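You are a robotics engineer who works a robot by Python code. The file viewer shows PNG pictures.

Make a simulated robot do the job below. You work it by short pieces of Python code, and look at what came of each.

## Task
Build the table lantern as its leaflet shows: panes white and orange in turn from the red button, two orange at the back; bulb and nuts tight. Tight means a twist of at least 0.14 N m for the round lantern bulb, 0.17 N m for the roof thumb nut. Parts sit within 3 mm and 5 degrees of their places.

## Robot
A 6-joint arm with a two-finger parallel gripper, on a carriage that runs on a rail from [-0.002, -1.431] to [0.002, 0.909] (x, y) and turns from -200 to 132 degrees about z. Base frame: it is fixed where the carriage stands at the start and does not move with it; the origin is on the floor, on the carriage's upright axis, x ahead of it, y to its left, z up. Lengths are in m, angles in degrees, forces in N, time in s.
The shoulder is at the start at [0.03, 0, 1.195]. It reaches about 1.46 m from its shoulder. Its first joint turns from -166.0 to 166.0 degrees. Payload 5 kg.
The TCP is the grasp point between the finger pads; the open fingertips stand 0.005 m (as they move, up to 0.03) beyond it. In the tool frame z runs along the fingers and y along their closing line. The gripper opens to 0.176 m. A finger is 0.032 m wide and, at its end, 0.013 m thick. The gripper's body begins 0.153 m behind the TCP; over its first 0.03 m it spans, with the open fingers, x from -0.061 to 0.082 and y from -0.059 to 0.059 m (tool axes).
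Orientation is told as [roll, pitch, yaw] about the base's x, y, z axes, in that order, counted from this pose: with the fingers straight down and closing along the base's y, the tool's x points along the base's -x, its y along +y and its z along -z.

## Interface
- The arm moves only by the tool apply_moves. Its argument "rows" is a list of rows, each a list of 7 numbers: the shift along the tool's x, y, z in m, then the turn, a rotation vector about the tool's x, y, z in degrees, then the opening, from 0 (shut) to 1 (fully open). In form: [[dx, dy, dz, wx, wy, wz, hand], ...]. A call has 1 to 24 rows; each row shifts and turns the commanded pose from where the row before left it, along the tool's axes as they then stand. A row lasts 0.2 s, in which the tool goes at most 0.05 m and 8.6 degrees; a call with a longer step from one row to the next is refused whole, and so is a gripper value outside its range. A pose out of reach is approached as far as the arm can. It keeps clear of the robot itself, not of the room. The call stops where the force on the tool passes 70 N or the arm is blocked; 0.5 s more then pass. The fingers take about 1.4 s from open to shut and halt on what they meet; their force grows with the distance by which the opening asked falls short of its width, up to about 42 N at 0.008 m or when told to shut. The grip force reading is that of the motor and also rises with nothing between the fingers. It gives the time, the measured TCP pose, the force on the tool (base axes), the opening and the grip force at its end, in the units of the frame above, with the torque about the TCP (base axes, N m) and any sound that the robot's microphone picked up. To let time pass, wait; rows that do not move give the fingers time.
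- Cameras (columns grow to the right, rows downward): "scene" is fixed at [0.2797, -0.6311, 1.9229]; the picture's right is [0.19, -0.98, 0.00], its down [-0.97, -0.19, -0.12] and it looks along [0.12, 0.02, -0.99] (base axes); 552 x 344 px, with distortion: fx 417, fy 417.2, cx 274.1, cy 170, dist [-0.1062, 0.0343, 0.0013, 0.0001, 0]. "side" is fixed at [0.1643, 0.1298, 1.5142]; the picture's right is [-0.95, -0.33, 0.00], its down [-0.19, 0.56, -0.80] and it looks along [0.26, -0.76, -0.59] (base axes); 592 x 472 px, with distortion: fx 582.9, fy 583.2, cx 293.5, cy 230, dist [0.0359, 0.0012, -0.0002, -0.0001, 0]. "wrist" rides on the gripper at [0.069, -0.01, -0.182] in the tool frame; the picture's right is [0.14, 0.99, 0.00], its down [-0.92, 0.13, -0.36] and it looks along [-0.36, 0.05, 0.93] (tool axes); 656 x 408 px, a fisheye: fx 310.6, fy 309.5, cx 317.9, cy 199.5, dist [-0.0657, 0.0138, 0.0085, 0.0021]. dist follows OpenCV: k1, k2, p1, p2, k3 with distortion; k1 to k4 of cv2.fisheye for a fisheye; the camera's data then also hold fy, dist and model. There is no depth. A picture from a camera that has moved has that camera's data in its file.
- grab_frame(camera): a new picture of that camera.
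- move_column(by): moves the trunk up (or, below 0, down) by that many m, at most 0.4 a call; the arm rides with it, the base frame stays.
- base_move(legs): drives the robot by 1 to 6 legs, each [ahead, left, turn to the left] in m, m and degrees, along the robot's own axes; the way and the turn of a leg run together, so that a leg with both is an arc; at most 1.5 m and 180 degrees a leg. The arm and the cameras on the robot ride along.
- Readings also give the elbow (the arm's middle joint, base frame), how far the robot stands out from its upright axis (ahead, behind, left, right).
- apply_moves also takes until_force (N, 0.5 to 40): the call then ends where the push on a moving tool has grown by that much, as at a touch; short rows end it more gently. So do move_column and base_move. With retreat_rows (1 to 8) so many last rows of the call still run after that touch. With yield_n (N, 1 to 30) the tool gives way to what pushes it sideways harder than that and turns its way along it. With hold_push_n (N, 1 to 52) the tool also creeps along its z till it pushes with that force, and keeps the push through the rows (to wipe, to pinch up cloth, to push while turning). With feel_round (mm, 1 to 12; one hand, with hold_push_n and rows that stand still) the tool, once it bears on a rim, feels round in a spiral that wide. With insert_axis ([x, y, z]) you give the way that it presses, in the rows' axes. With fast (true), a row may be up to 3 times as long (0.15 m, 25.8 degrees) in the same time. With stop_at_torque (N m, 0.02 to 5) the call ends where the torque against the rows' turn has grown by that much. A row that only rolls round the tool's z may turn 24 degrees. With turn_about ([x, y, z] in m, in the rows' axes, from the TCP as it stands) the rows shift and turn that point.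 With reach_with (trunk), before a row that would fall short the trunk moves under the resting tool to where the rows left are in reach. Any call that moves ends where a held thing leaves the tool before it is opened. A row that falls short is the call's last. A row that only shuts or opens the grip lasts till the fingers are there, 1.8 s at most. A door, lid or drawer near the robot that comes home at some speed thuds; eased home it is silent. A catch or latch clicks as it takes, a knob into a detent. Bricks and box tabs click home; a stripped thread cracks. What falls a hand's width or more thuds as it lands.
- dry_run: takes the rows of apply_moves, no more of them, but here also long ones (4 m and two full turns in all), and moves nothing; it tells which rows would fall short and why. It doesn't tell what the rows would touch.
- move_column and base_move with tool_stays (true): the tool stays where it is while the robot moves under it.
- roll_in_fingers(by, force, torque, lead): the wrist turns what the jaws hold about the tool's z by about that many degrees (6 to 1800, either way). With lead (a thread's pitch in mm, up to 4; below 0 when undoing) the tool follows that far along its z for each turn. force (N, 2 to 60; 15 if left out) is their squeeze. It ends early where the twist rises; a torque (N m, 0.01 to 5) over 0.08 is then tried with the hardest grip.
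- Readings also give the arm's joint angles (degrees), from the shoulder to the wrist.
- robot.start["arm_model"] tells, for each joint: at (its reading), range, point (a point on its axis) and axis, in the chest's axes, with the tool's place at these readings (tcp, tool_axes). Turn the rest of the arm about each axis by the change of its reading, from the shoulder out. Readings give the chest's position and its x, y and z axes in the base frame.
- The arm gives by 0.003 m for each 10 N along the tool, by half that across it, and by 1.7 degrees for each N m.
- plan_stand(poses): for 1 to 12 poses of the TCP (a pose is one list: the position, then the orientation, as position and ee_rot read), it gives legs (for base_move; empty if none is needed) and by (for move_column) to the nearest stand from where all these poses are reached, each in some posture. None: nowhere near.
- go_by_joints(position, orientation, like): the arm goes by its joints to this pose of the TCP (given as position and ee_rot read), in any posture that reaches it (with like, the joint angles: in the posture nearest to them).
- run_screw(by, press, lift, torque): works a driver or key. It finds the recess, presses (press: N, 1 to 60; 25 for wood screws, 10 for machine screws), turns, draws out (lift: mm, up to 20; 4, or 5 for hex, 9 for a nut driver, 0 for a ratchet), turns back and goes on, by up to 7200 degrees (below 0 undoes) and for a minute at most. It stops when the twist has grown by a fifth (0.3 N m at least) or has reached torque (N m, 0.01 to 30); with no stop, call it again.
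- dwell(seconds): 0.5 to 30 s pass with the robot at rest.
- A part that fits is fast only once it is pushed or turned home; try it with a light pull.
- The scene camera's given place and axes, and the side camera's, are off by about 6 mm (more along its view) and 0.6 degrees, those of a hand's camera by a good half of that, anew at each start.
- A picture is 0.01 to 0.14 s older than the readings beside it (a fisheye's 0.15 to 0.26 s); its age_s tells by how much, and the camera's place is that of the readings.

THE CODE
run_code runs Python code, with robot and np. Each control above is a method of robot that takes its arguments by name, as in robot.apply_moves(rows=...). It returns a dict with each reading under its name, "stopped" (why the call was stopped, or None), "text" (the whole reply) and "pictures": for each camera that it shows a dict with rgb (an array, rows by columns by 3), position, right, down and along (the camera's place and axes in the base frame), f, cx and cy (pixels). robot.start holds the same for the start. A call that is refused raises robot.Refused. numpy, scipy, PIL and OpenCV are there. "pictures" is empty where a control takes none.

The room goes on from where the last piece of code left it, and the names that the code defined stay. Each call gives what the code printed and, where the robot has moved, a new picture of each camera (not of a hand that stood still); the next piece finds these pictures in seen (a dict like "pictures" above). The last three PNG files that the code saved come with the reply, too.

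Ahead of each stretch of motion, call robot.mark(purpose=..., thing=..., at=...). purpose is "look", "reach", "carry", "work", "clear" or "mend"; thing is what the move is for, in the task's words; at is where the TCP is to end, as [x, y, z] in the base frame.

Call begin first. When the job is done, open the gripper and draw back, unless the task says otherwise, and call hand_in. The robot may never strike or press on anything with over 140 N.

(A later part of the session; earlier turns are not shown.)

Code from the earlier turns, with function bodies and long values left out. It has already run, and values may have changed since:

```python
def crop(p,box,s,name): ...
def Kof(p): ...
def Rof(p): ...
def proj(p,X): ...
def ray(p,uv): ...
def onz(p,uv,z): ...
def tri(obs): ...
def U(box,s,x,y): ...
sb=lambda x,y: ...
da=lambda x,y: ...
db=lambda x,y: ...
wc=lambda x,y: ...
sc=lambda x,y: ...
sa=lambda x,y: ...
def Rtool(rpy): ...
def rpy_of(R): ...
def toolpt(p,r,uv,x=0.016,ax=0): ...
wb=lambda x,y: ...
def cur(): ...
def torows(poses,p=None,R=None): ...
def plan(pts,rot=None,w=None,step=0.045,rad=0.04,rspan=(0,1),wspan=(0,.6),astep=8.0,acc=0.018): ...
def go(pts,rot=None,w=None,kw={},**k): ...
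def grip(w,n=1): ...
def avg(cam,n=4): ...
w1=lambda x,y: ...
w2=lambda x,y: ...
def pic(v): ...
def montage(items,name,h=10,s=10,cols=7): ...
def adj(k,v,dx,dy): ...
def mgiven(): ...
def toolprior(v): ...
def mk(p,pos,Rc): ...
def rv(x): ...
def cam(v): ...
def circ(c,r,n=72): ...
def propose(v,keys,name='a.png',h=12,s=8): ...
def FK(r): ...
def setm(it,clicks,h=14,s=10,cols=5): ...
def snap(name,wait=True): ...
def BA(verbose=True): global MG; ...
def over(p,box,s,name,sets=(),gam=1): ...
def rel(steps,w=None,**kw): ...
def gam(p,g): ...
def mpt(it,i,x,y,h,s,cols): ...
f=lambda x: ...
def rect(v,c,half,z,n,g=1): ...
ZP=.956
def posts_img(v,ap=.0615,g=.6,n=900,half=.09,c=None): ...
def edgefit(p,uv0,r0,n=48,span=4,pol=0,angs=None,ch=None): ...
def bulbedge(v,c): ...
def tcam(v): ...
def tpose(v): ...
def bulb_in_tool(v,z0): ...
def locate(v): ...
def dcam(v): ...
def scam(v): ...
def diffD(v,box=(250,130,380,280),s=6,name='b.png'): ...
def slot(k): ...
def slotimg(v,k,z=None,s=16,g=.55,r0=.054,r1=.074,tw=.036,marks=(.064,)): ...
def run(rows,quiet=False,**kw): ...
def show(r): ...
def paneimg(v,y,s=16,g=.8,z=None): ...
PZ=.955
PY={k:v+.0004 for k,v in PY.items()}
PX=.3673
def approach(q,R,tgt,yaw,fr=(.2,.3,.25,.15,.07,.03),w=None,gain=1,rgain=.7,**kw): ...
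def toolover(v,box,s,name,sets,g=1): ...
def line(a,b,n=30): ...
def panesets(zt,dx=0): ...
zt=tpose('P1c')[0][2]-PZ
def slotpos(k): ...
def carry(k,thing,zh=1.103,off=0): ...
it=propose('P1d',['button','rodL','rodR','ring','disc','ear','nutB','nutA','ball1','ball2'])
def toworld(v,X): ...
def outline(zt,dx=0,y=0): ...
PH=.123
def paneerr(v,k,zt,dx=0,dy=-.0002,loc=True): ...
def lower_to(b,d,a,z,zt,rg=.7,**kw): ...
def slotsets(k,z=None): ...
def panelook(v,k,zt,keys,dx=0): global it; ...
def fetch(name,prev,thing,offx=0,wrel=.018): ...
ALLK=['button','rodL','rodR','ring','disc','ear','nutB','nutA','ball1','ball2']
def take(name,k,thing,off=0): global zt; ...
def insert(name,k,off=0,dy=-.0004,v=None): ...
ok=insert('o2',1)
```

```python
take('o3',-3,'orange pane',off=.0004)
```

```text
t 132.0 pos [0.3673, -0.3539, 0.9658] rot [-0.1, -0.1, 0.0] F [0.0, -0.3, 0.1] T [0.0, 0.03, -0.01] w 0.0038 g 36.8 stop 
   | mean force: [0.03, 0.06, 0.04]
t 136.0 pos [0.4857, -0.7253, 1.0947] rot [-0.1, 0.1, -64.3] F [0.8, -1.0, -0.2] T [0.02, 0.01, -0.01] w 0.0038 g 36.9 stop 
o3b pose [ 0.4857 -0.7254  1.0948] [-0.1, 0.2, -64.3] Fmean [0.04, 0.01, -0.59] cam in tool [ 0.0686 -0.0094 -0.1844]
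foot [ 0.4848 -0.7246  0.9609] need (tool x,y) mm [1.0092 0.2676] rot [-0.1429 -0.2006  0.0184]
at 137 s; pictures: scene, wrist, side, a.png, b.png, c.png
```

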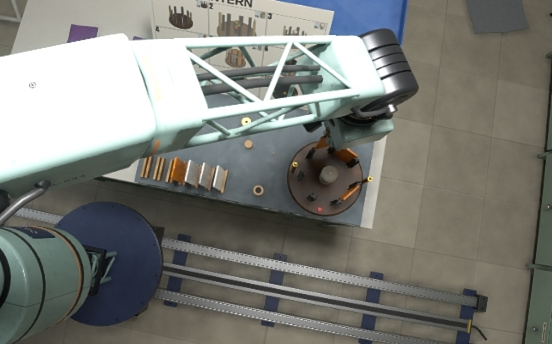

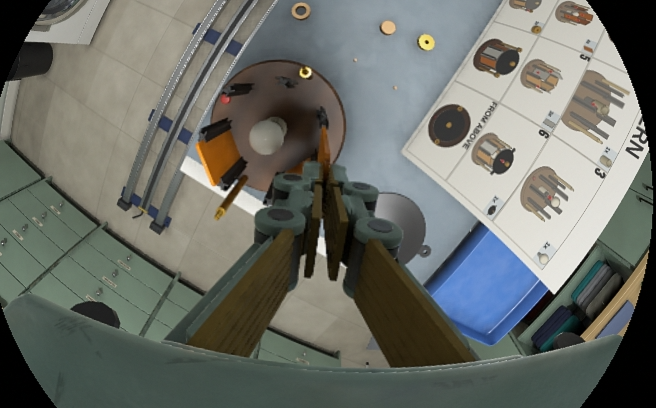

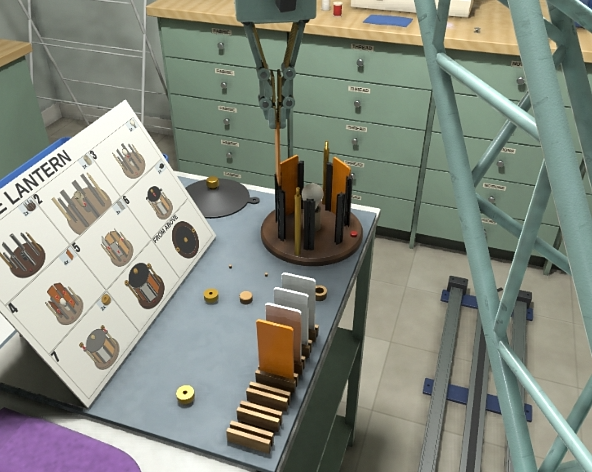

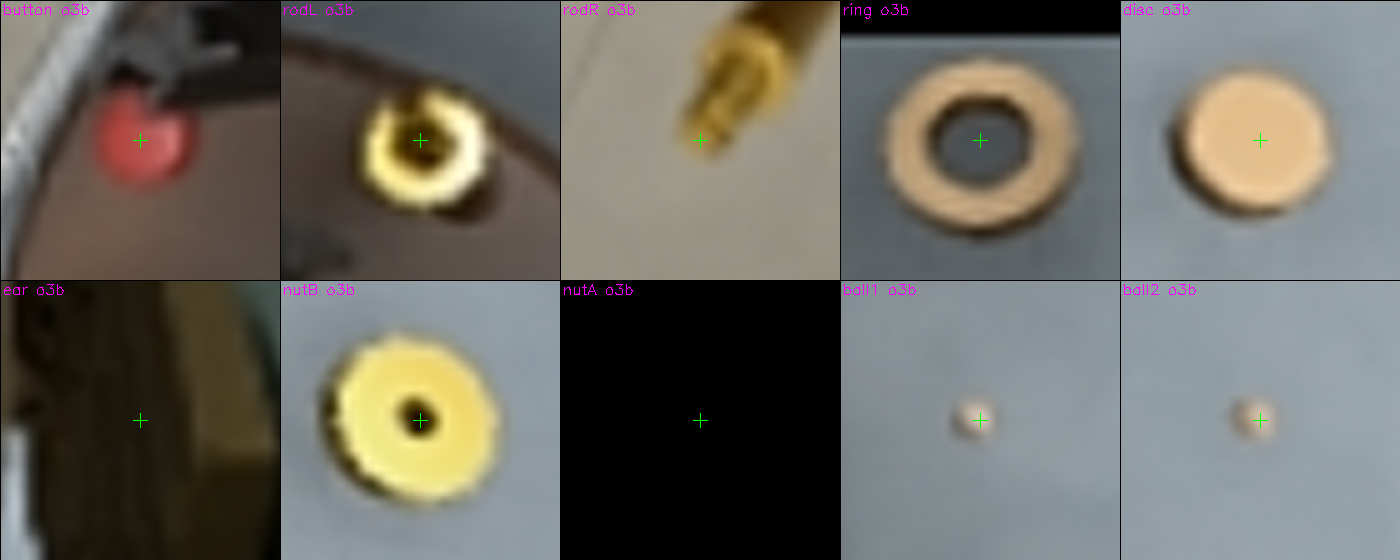

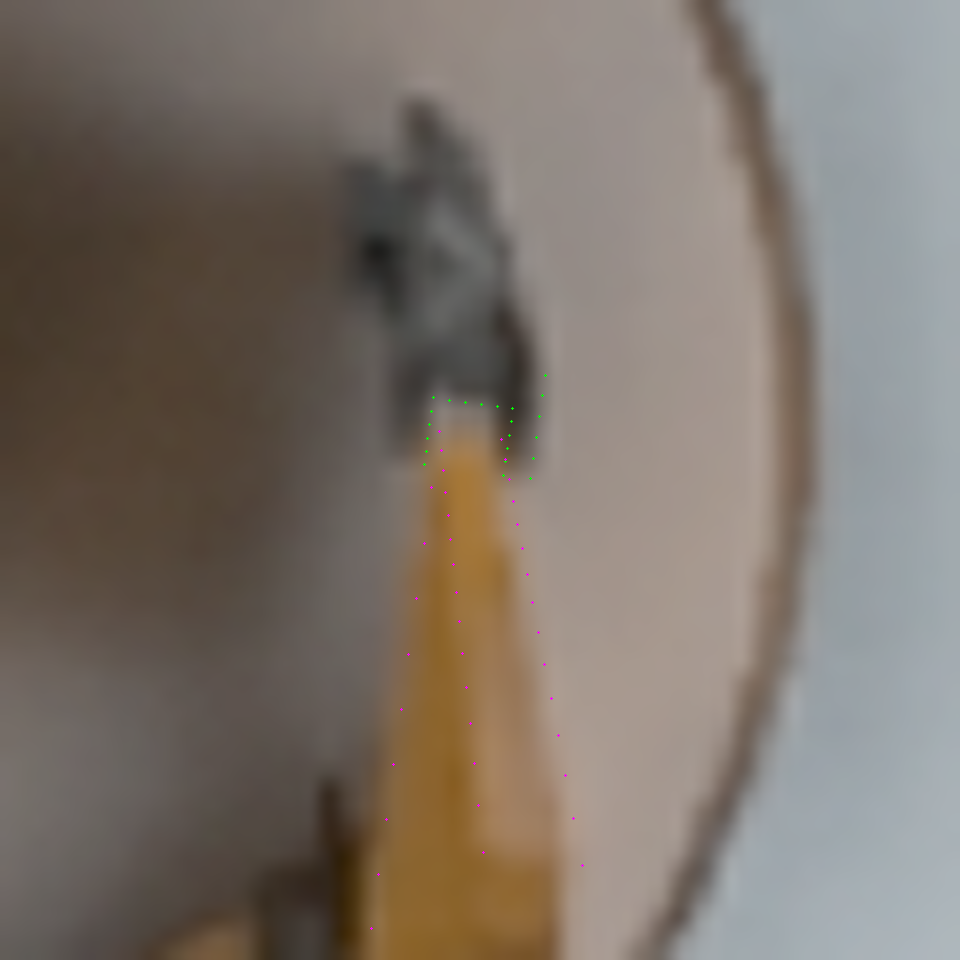

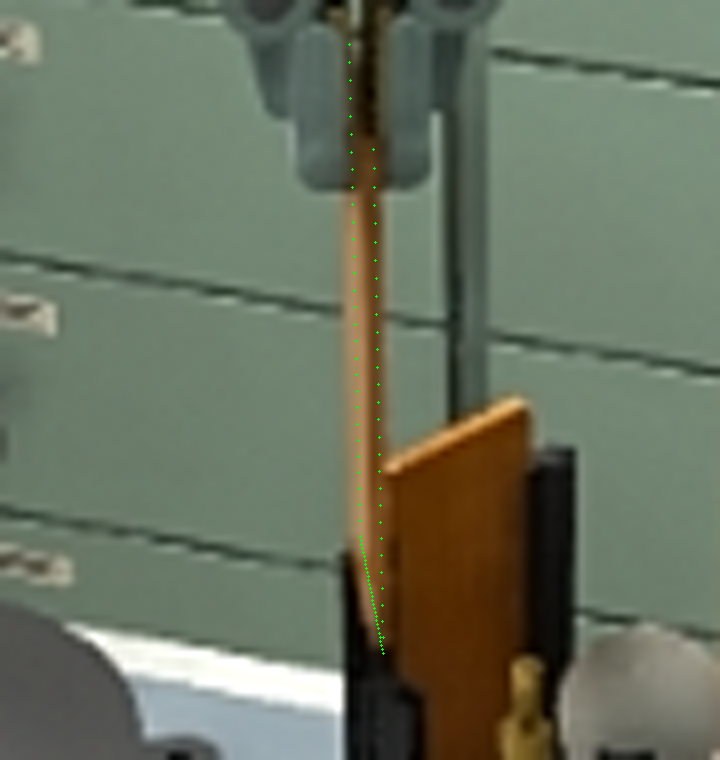

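```python
def fetch(name,prev,thing,offx=0,wrel=.016,zg=.968):
    q,R=cur()
    robot.mark(purpose='clear',thing=prev,at=[float(q[0]),float(q[1]),1.04])
    grip(wrel)
    y=PY[name]-.0036;x=PX+offx
    robot.mark(purpose='reach',thing=thing,at=[x,float(y),zg])
    go([[q[0],q[1],1.062],[x,y,1.05],[x,y,.997]],rot=0,w=.016,rad=.035,rspan=(.15,.85),wspan=(.2,1),acc=.012)
    q,R=cur()
    r=approach(q,R,[x,y,zg],0,fr=(.12,.18,.3,.22,.12,.06),gain=.7,until_force=4)
    snap(name+'a');q,R=tpose(name+'a')
    print('to rack centre',PX-q[0],PY[name]-.004-q[1])
    toolover(name+'a',(270,110,380,240),8,'b.png',panesets(q[2]-PZ,offx))
setm(it,[(141,139),(419,137),(703,138),(980,141),(1258,139),None,(418,417),None,(977,419),(1259,419)])
ok=insert('o3',-3,off=.0006)
if ok: fetch('o4','orange pane','orange pane')
```

```text
o3b true [ 0.4858 -0.7254  1.0956] [ -0.1107   0.2226 -64.3455] rms 0.09980429511511948
foot [ 0.4847 -0.7247  0.9613] need (tool x,y) mm [0.9936 0.4385] rot [-0.1526 -0.1962  0.0553]
t 140.8 pos [0.4855, -0.7234, 1.0241] rot [-0.4, -0.1, -64.4] F [0.7, -0.9, -0.2] T [-0.07, -0.05, 0.02] w 0.0038 g 37.0 stop stopped in row 12: the force on the tool changed by as much as was asked; the commanded po
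o3c pose [ 0.4854 -0.7234  1.0241] [-0.3, -0.3, -64.4] Fmean [0.25, -2.27, -0.15] cam in tool [ 0.069  -0.0087 -0.1836]
foot z 0.8898942714807074
at 141 s; pictures: scene, wrist, side, a.png, b.png
```

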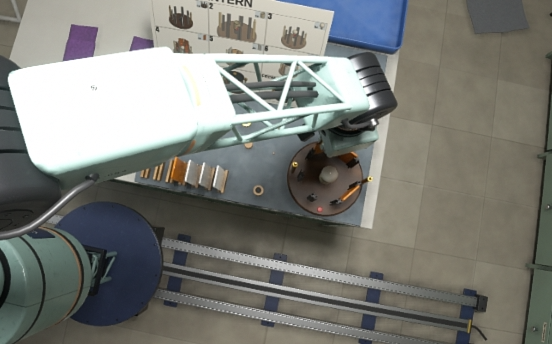

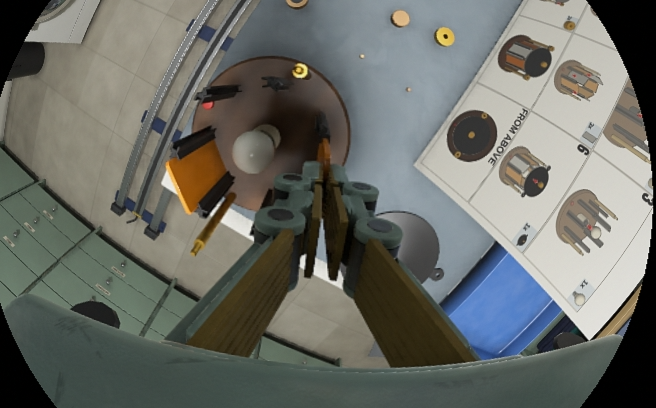

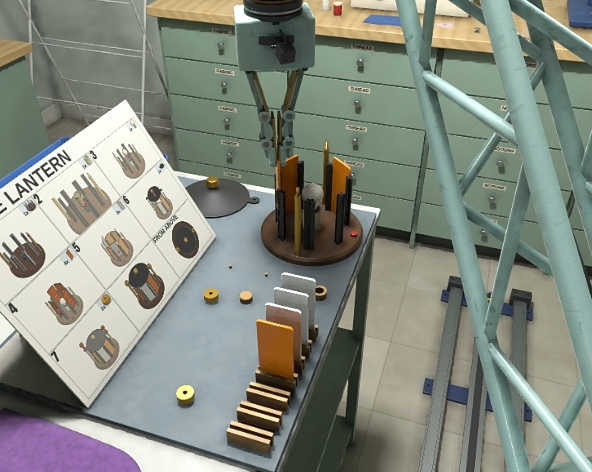

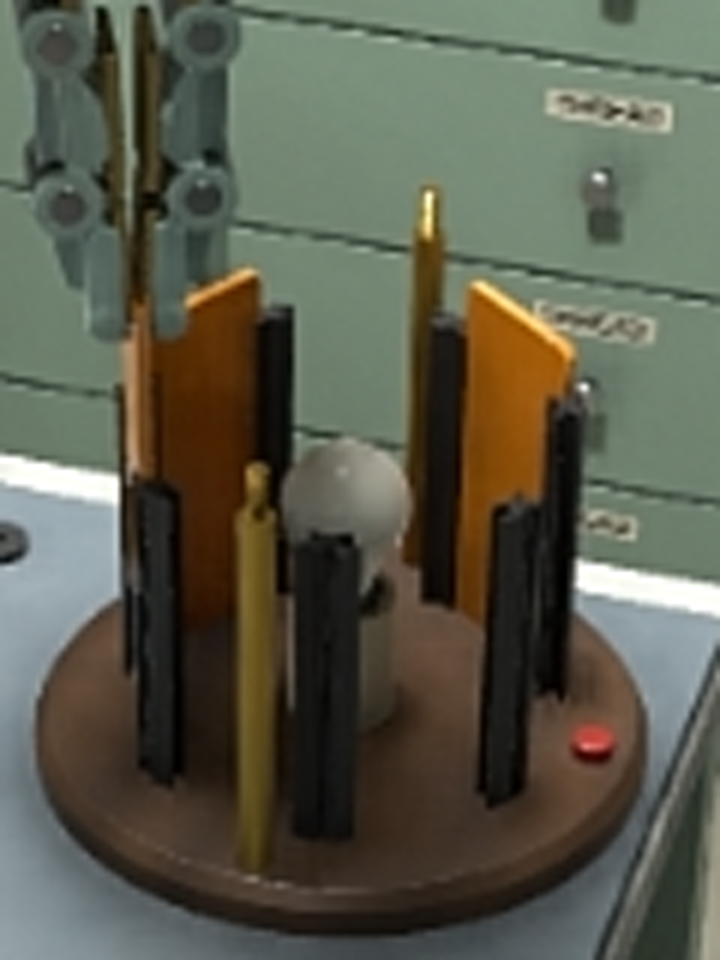

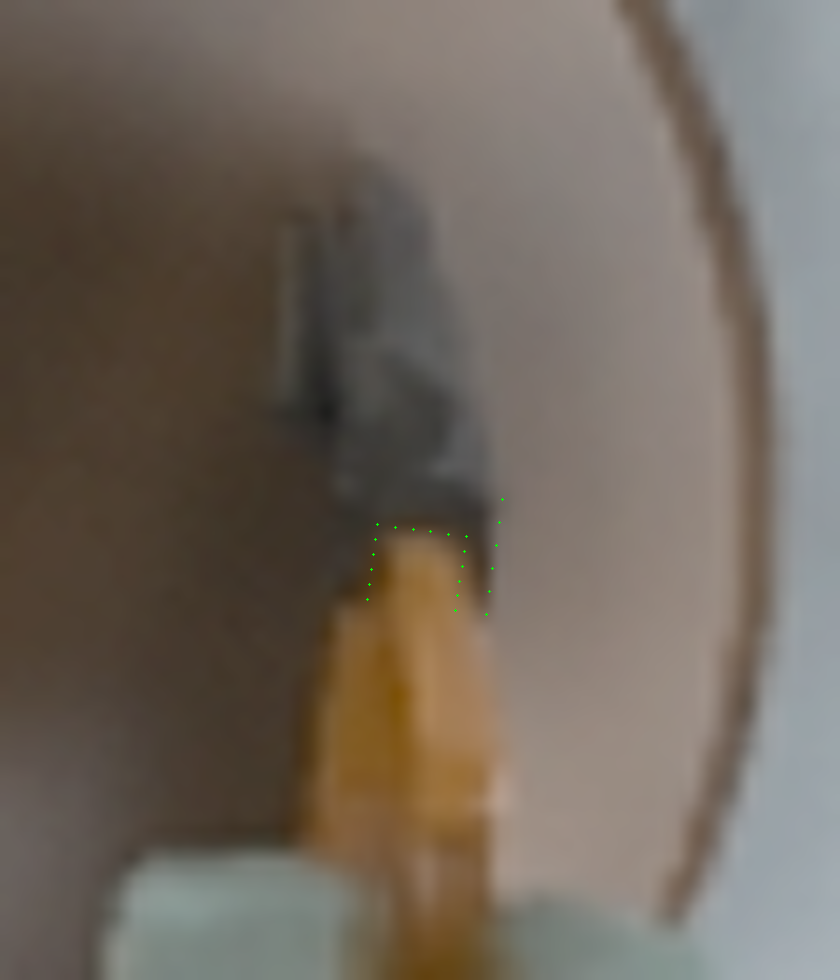

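```python
rel([[-.0003,-.0007,-.002]]+[[0,0,-.01]]*3+[[0,0,-.003]]*5,until_force=6)
fz=cur()[0][2]-zt-PH;print(fz)
if fz<.8525: fetch('o4','orange pane','orange pane')
```

```text
t 144.1 pos [0.485, -0.7255, 0.9844] rot [-0.4, 0.2, -64.4] F [-2.6, -1.7, 1.2] T [-0.05, 0.03, 0.01] w 0.0038 g 37.3 stop stopped in row 9: the force on the tool changed by as much as was asked; the commanded pos
0.8500775672956447
t 144.7 pos [0.4874, -0.7218, 0.9841] rot [-0.4, 0.2, -64.4] F [0.2, -0.6, -0.1] T [0.0, -0.01, 0.02] w 0.0158 g 0.0 stop 
   | mean force: [-1.11, -0.77, 0.62]
t 148.3 pos [0.364, -0.3894, 0.9961] rot [0.0, -0.6, 0.1] F [-0.3, -0.1, -0.1] T [0.0, -0.01, 0.03] w 0.0158 g 0.1 stop 
t 150.1 pos [0.3675, -0.3897, 0.9682] rot [0.0, 0.2, 0.0] F [0.2, 0.0, -0.1] T [0.01, 0.11, 0.0] w 0.0158 g 0.1 stop 
o4a pose [ 0.3674 -0.3897  0.9685] [0.0, 0.2, 0.1] Fmean [-0.26, 0.05, 0.18] cam in tool [ 0.0692 -0.0084 -0.1828]
to rack centre 0.00023933492852495908 0.0006126834075253496
at 151 s; pictures: scene, wrist, side, b.png
```

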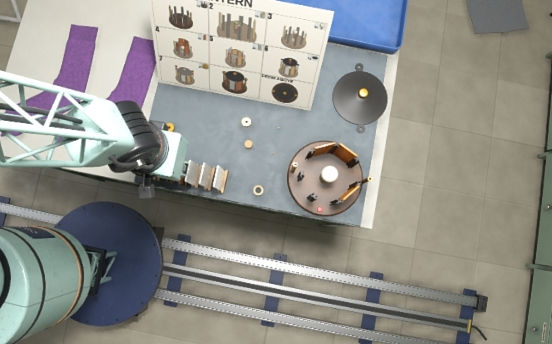

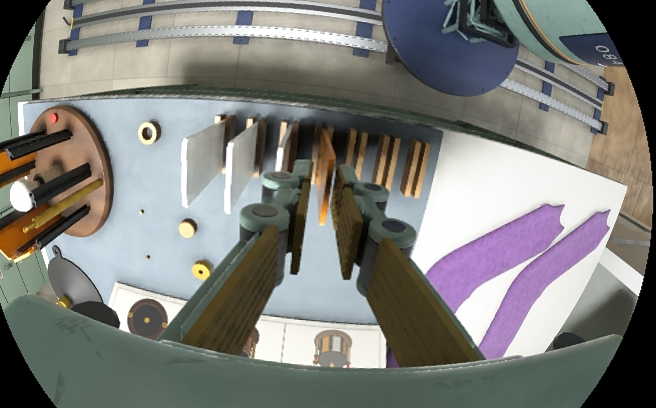

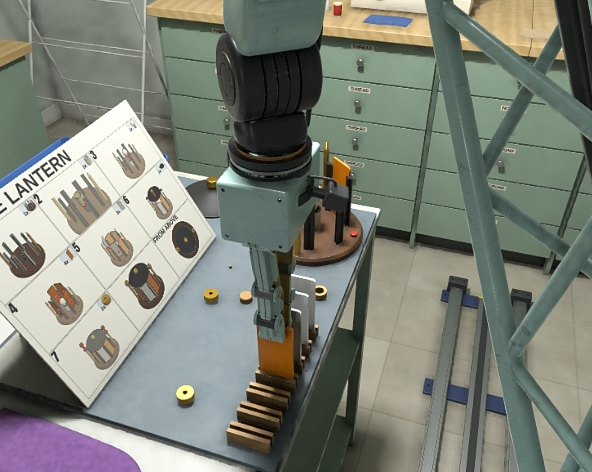

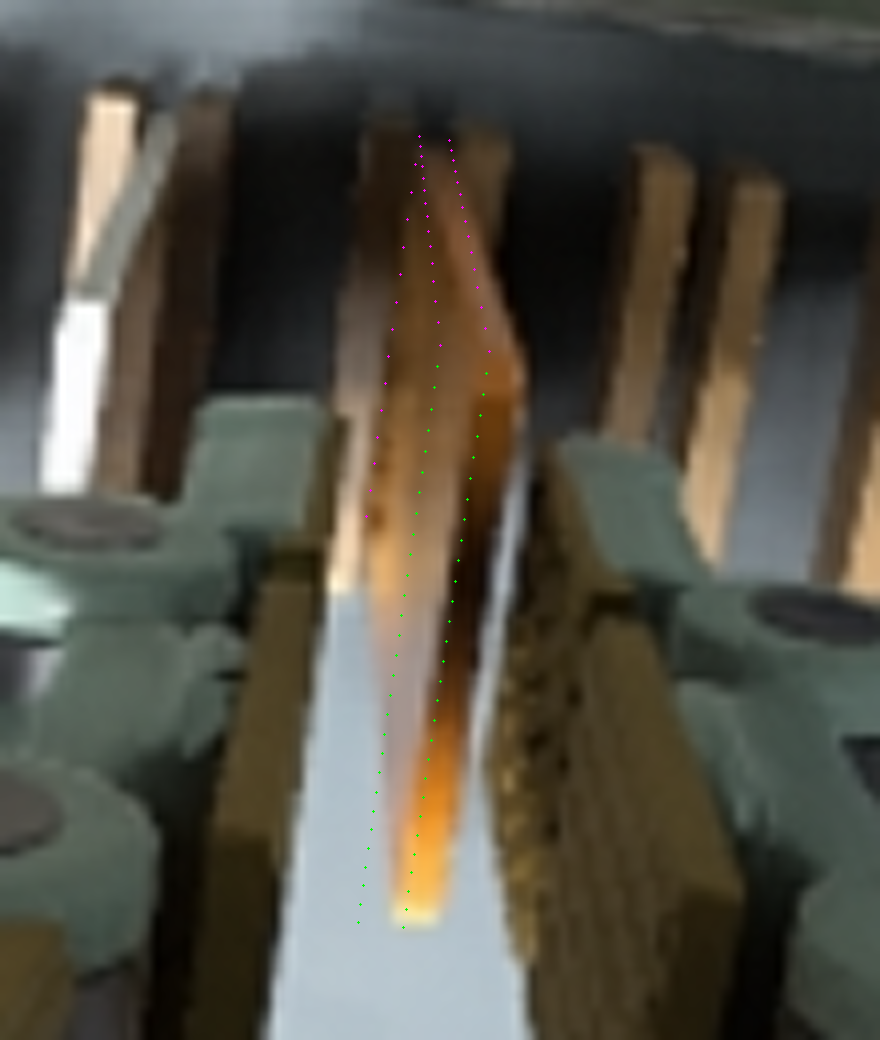

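```python
take('o4',-1,'orange pane',off=0)
```

```text
t 151.3 pos [0.3674, -0.3885, 0.9674] rot [0.0, 0.1, 0.1] F [-0.3, -0.3, 0.5] T [0.01, 0.02, 0.02] w 0.0039 g 36.8 stop 
   | mean force: [0.16, 0.17, 0.07]
t 154.9 pos [0.3864, -0.7017, 1.101] rot [0.2, 0.1, 38.7] F [-0.3, 0.1, 1.4] T [-0.04, -0.01, 0.01] w 0.0039 g 37.5 stop 
o4b pose [ 0.3866 -0.7021  1.1006] [0.2, 0.1, 38.7] Fmean [-0.17, -0.03, -0.61] cam in tool [ 0.0673 -0.0104 -0.1826]
foot [ 0.3866 -0.702   0.964 ] need (tool x,y) mm [-0.9861 -0.0431] rot [-0.1236 -0.2412 -0.0862]
at 155 s; pictures: scene, wrist, side, a.png, b.png, c.png
```

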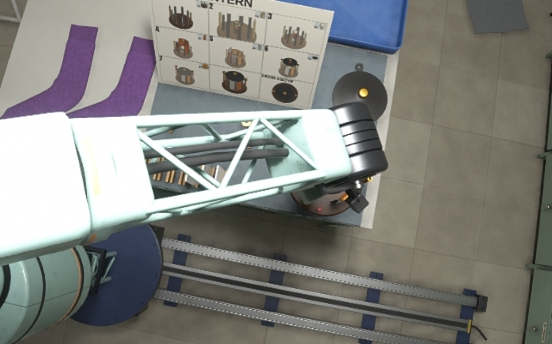

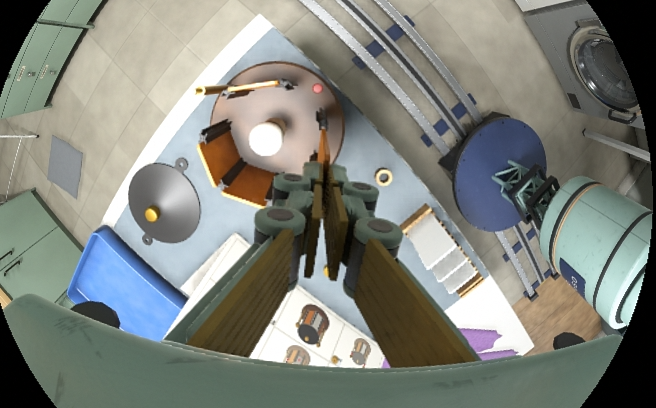

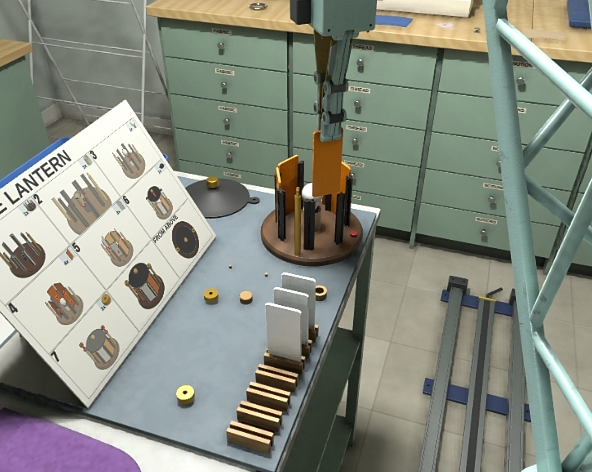

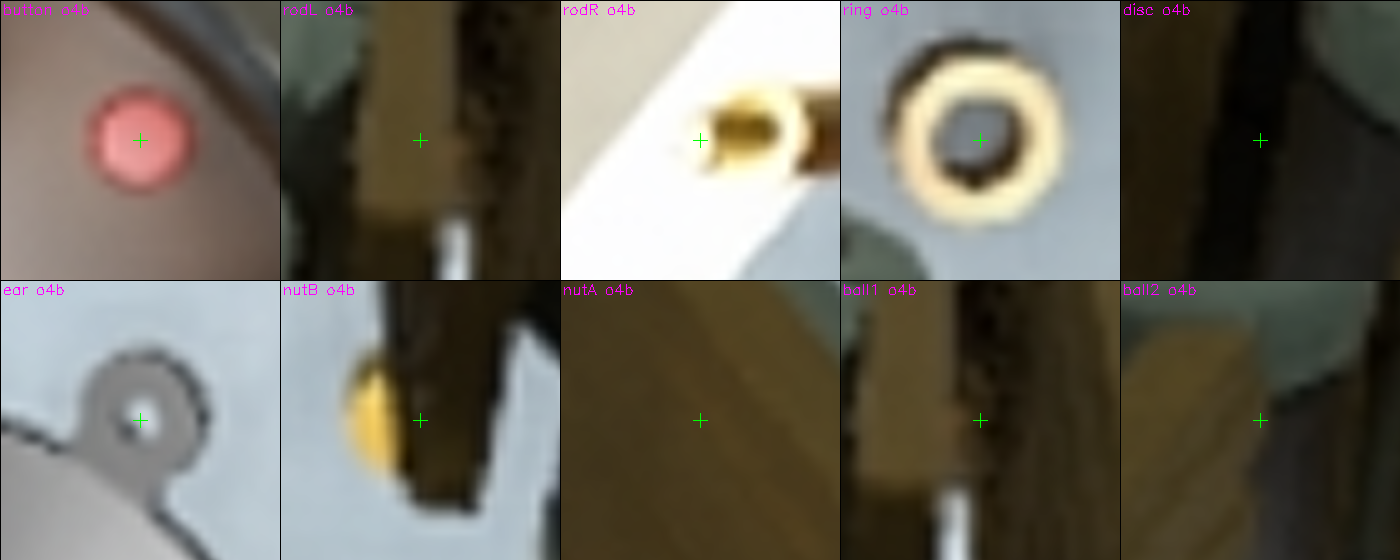

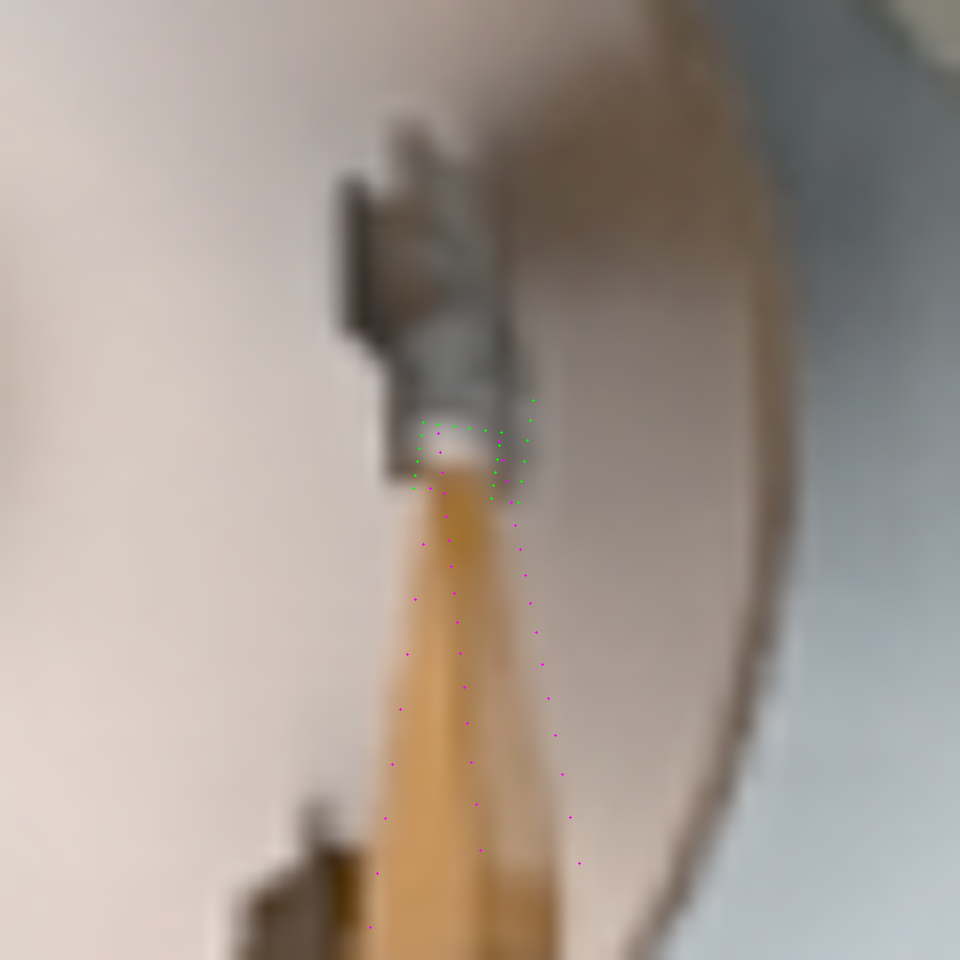

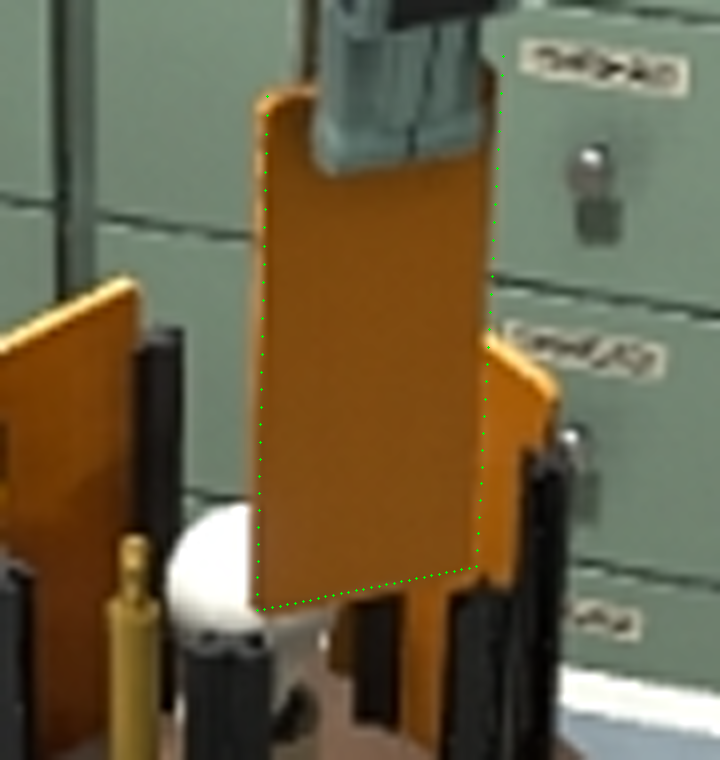

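```python
setm(it,[(141,138),None,(699,138),(978,140),None,(140,419),None,None,None,None])
zt-=.0005
ok=insert('o4',-1,off=-.0008,dy=-.0005)
if ok: fetch('w1','orange pane','white pane',offx=.006,zg=.970)
```

```text
o4b true [ 0.3871 -0.702   1.1003] [ 0.247   0.1075 38.6712] rms 0.08934305480931211
foot [ 0.3874 -0.7015  0.9645] need (tool x,y) mm [-0.0525  0.1774] rot [-0.1259 -0.2381 -0.101 ]
t 161.4 pos [0.3865, -0.7029, 0.9857] rot [0.3, 0.0, 38.7] F [0.3, -0.7, 0.7] T [-0.01, -0.01, -0.02] w 0.0039 g 37.1 stop stopped in row 18: the force on the tool changed by as much as was asked; the commanded po
o4c pose [ 0.3865 -0.7029  0.9857] [0.3, 0.1, 38.7] Fmean [0.07, -0.16, 0.27] cam in tool [ 0.0679 -0.0086 -0.183 ]
foot z 0.8497981423107945
t 162.7 pos [0.3865, -0.7029, 0.9857] rot [0.3, 0.1, 38.7] F [-0.3, 0.4, 0.0] T [0.02, 0.02, -0.03] w 0.016 g 0.0 stop 
   | mean force: [-0.16, 0.18, -0.04]
t 165.8 pos [0.3739, -0.4215, 0.9951] rot [-0.1, 0.1, 0.1] F [-0.2, 0.9, -0.2] T [-0.01, 0.04, -0.03] w 0.016 g 0.0 stop 
t 167.3 pos [0.3728, -0.4214, 0.9715] rot [-0.1, 0.0, 0.1] F [-0.6, -0.3, -0.2] T [0.01, 0.02, -0.01] w 0.016 g 0.1 stop 
w1a pose [ 0.3727 -0.4212  0.9715] [-0.1, 0.0, 0.1] Fmean [0.14, 0.13, 0.01] cam in tool [ 0.0687 -0.0099 -0.1838]
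to rack centre -0.005224118566516445 -0.0012155887738979354
at 168 s; pictures: scene, wrist, side, a.png, b.png
```

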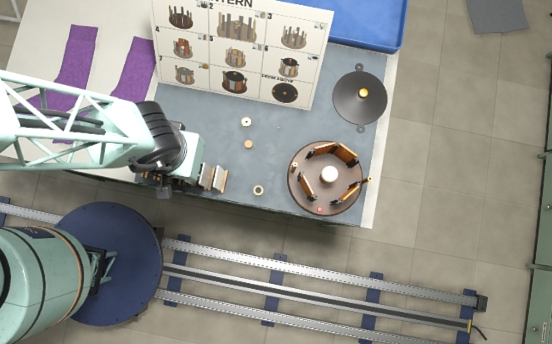

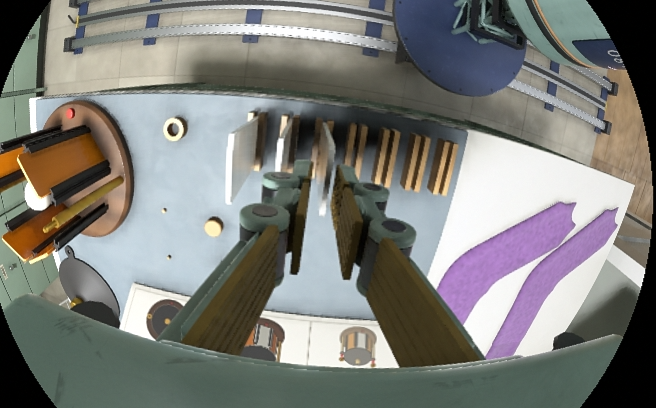

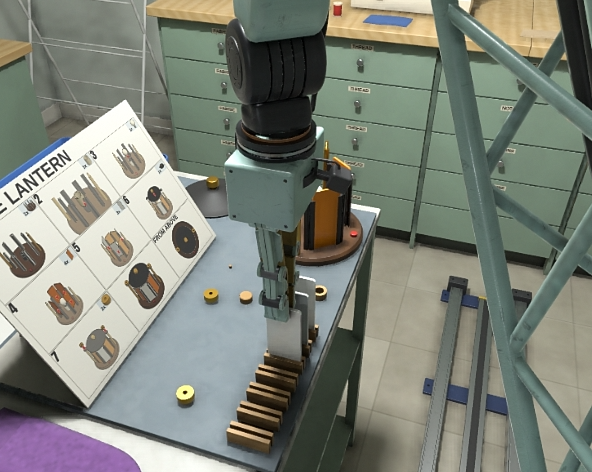

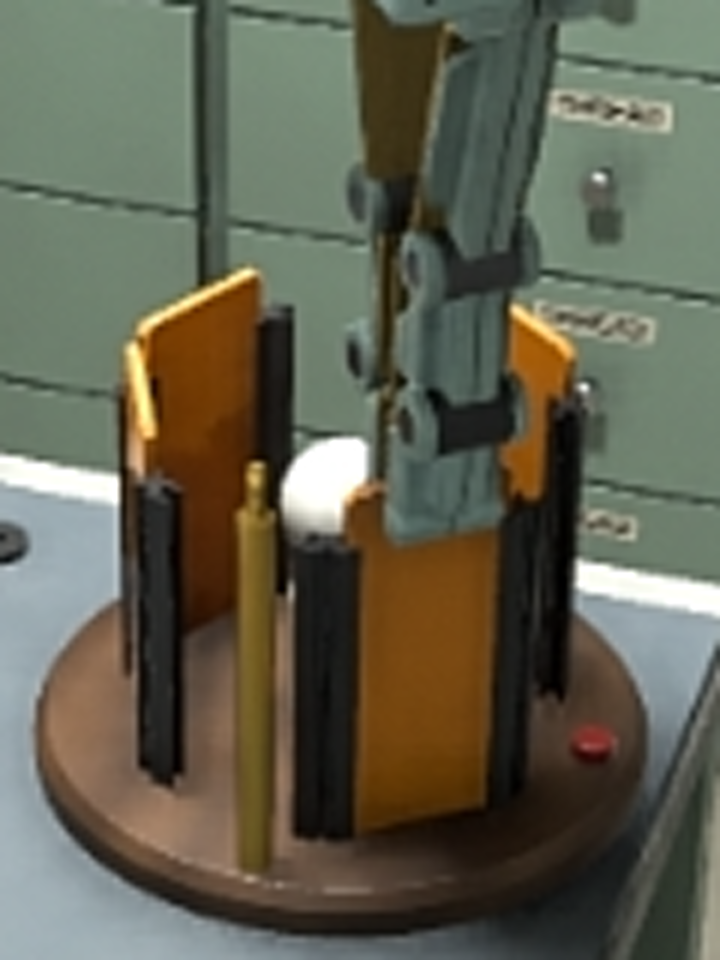

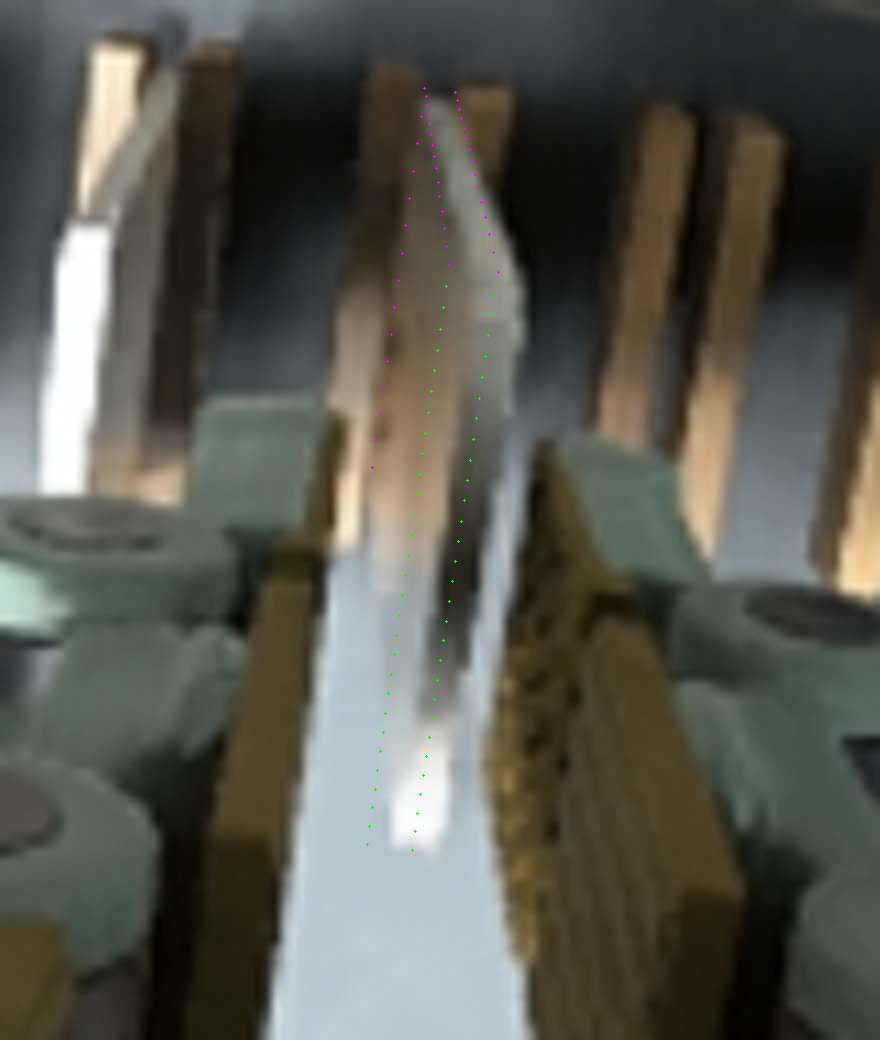

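```python
take('w1',2,'white pane',off=.0053)
```

```text
t 168.6 pos [0.3727, -0.4212, 0.9714] rot [-0.1, 0.0, 0.1] F [0.0, -0.1, -0.1] T [-0.01, 0.0, -0.02] w 0.0042 g 37.2 stop 
   | mean force: [-0.14, -0.16, -0.13]
t 172.4 pos [0.4427, -0.8136, 1.1046] rot [-0.1, -0.2, 12.3] F [0.1, -0.1, -0.2] T [0.02, 0.02, 0.0] w 0.0042 g 37.0 stop 
w1b pose [ 0.4434 -0.8144  1.1027] [-0.1, -0.2, 12.3] Fmean [0.22, 0.17, -0.43] cam in tool [ 0.0679 -0.0085 -0.184 ]
foot [ 0.4386 -0.8153  0.9633] need (tool x,y) mm [-3.0636  1.2256] rot [0.0414 0.169  0.5229]
at 173 s; pictures: scene, wrist, side, a.png, b.png, c.png
```

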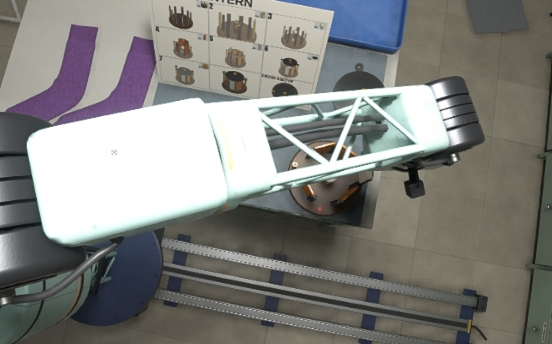

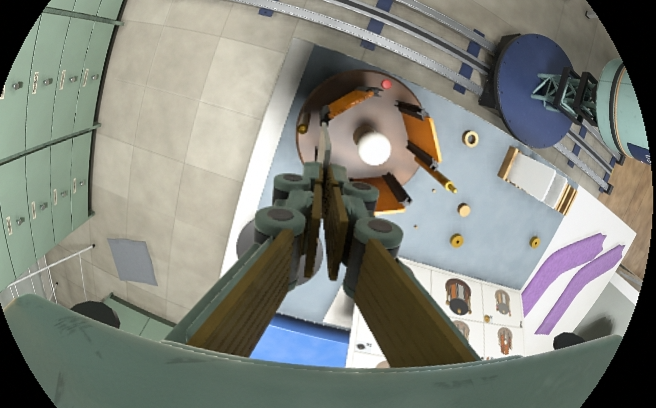

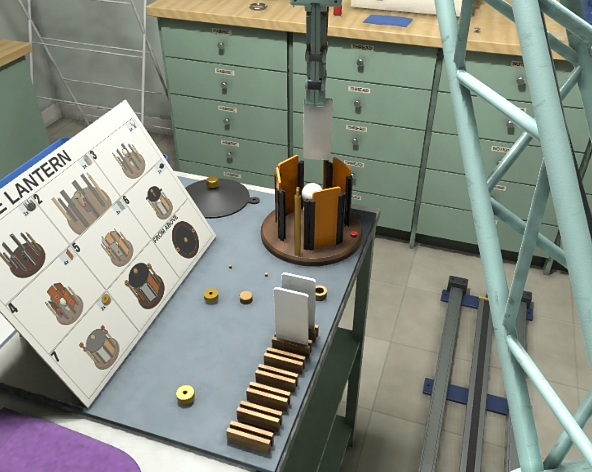

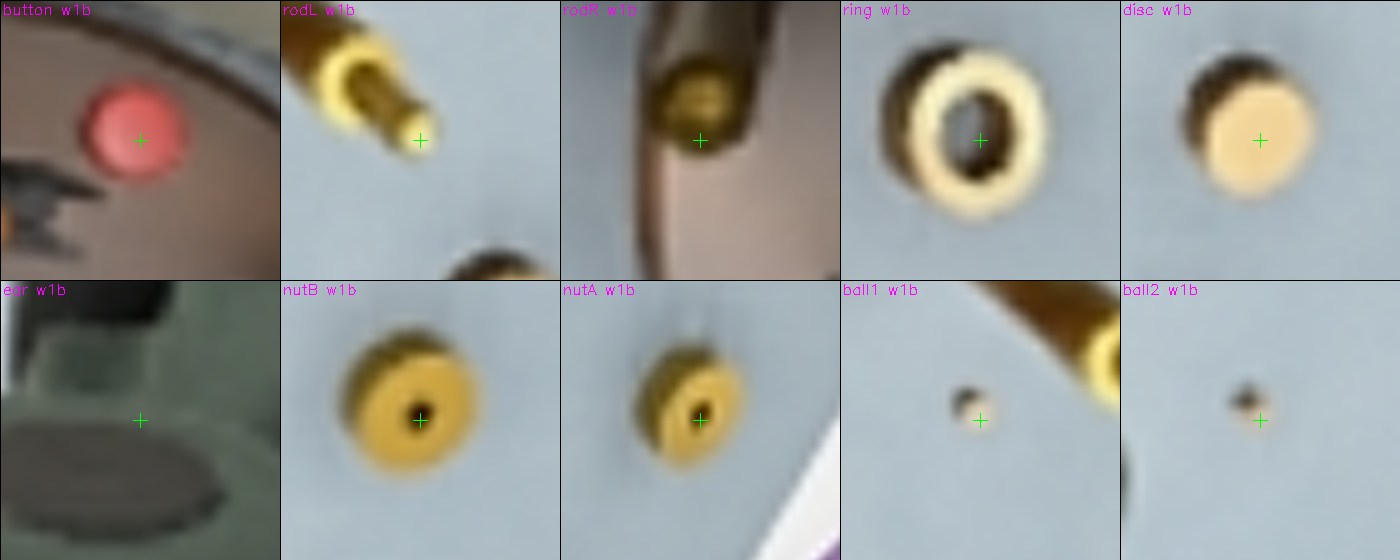

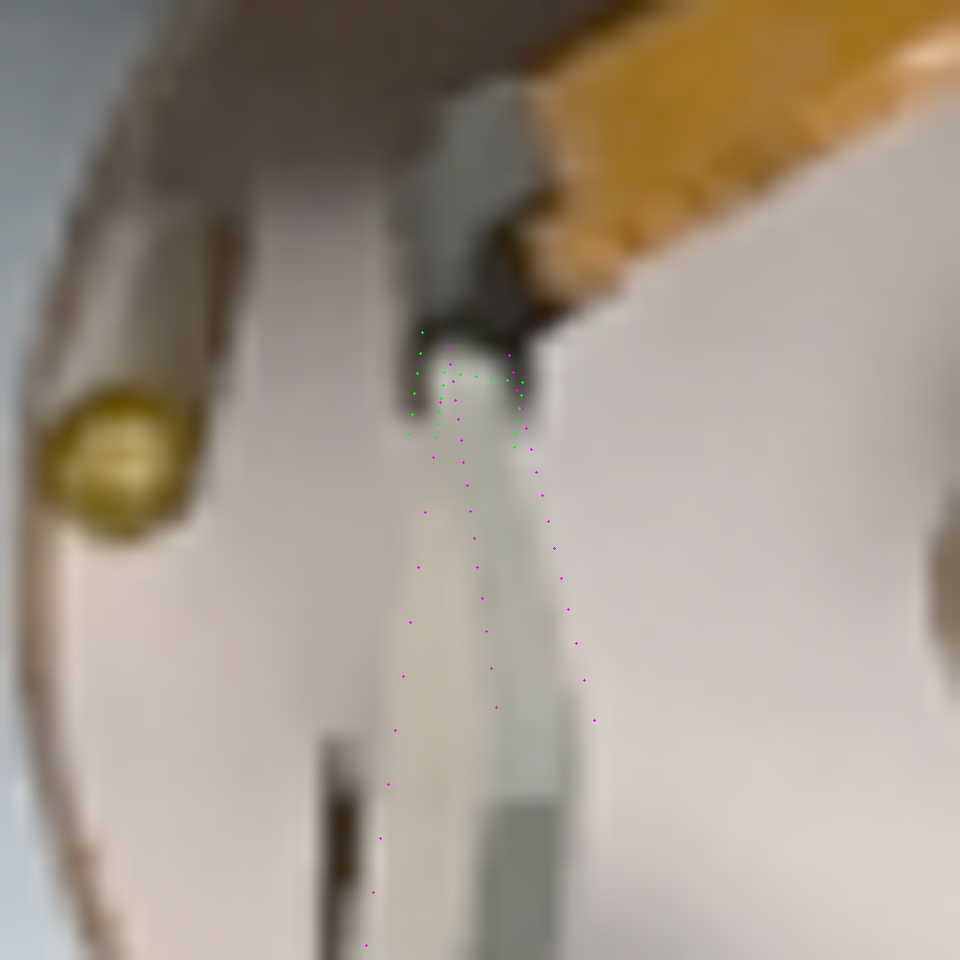

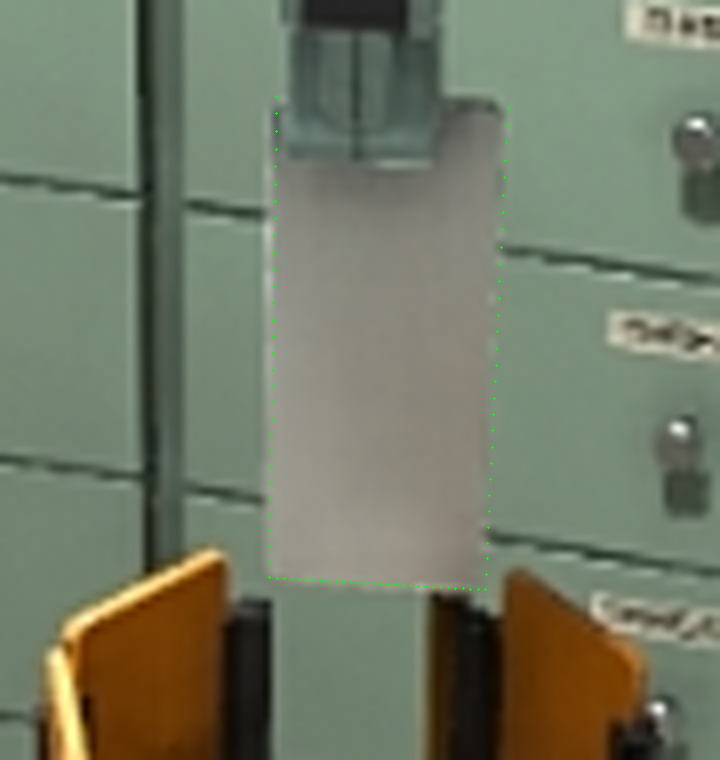

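```python
setm(it,[(137,133),(418,134),(702,131),(978,135),(1258,137),None,(419,416),(700,416),(977,415),(1256,414)])
b,d,a=paneerr('w1b',2,zt,dx=.005,dy=-.0005)
lower_to(b,d*.85,a,ZP+.003,zt,rg=.6)
snap('w1d');panelook('w1d',2,zt,ALLK,.005);paneerr('w1d',2,zt,dx=.005,dy=-.0005,loc=False)
```

```text
w1b true [ 0.444  -0.8136  1.1033] [-0.0424 -0.1764 12.3588] rms 0.1341172987658993
foot [ 0.4396 -0.8152  0.9636] need (tool x,y) mm [-2.0754  1.3229] rot [0.0028 0.1814 0.5013]
t 173.9 pos [0.4458, -0.8112, 1.0987] rot [-0.1, -0.2, 12.8] F [-0.1, -0.8, -0.6] T [0.01, 0.01, 0.0] w 0.0042 g 37.2 stop 
w1d pose [ 0.4459 -0.8111  1.0986] [-0.2, -0.2, 12.8] Fmean [0.02, 0.18, -0.74] cam in tool [ 0.0672 -0.0096 -0.1822]
foot [ 0.4421 -0.8129  0.9585] need (tool x,y) mm [ 0.8528 -0.3449] rot [0.1388 0.2436 0.0556]
at 174 s; pictures: scene, wrist, side, a.png, b.png
```

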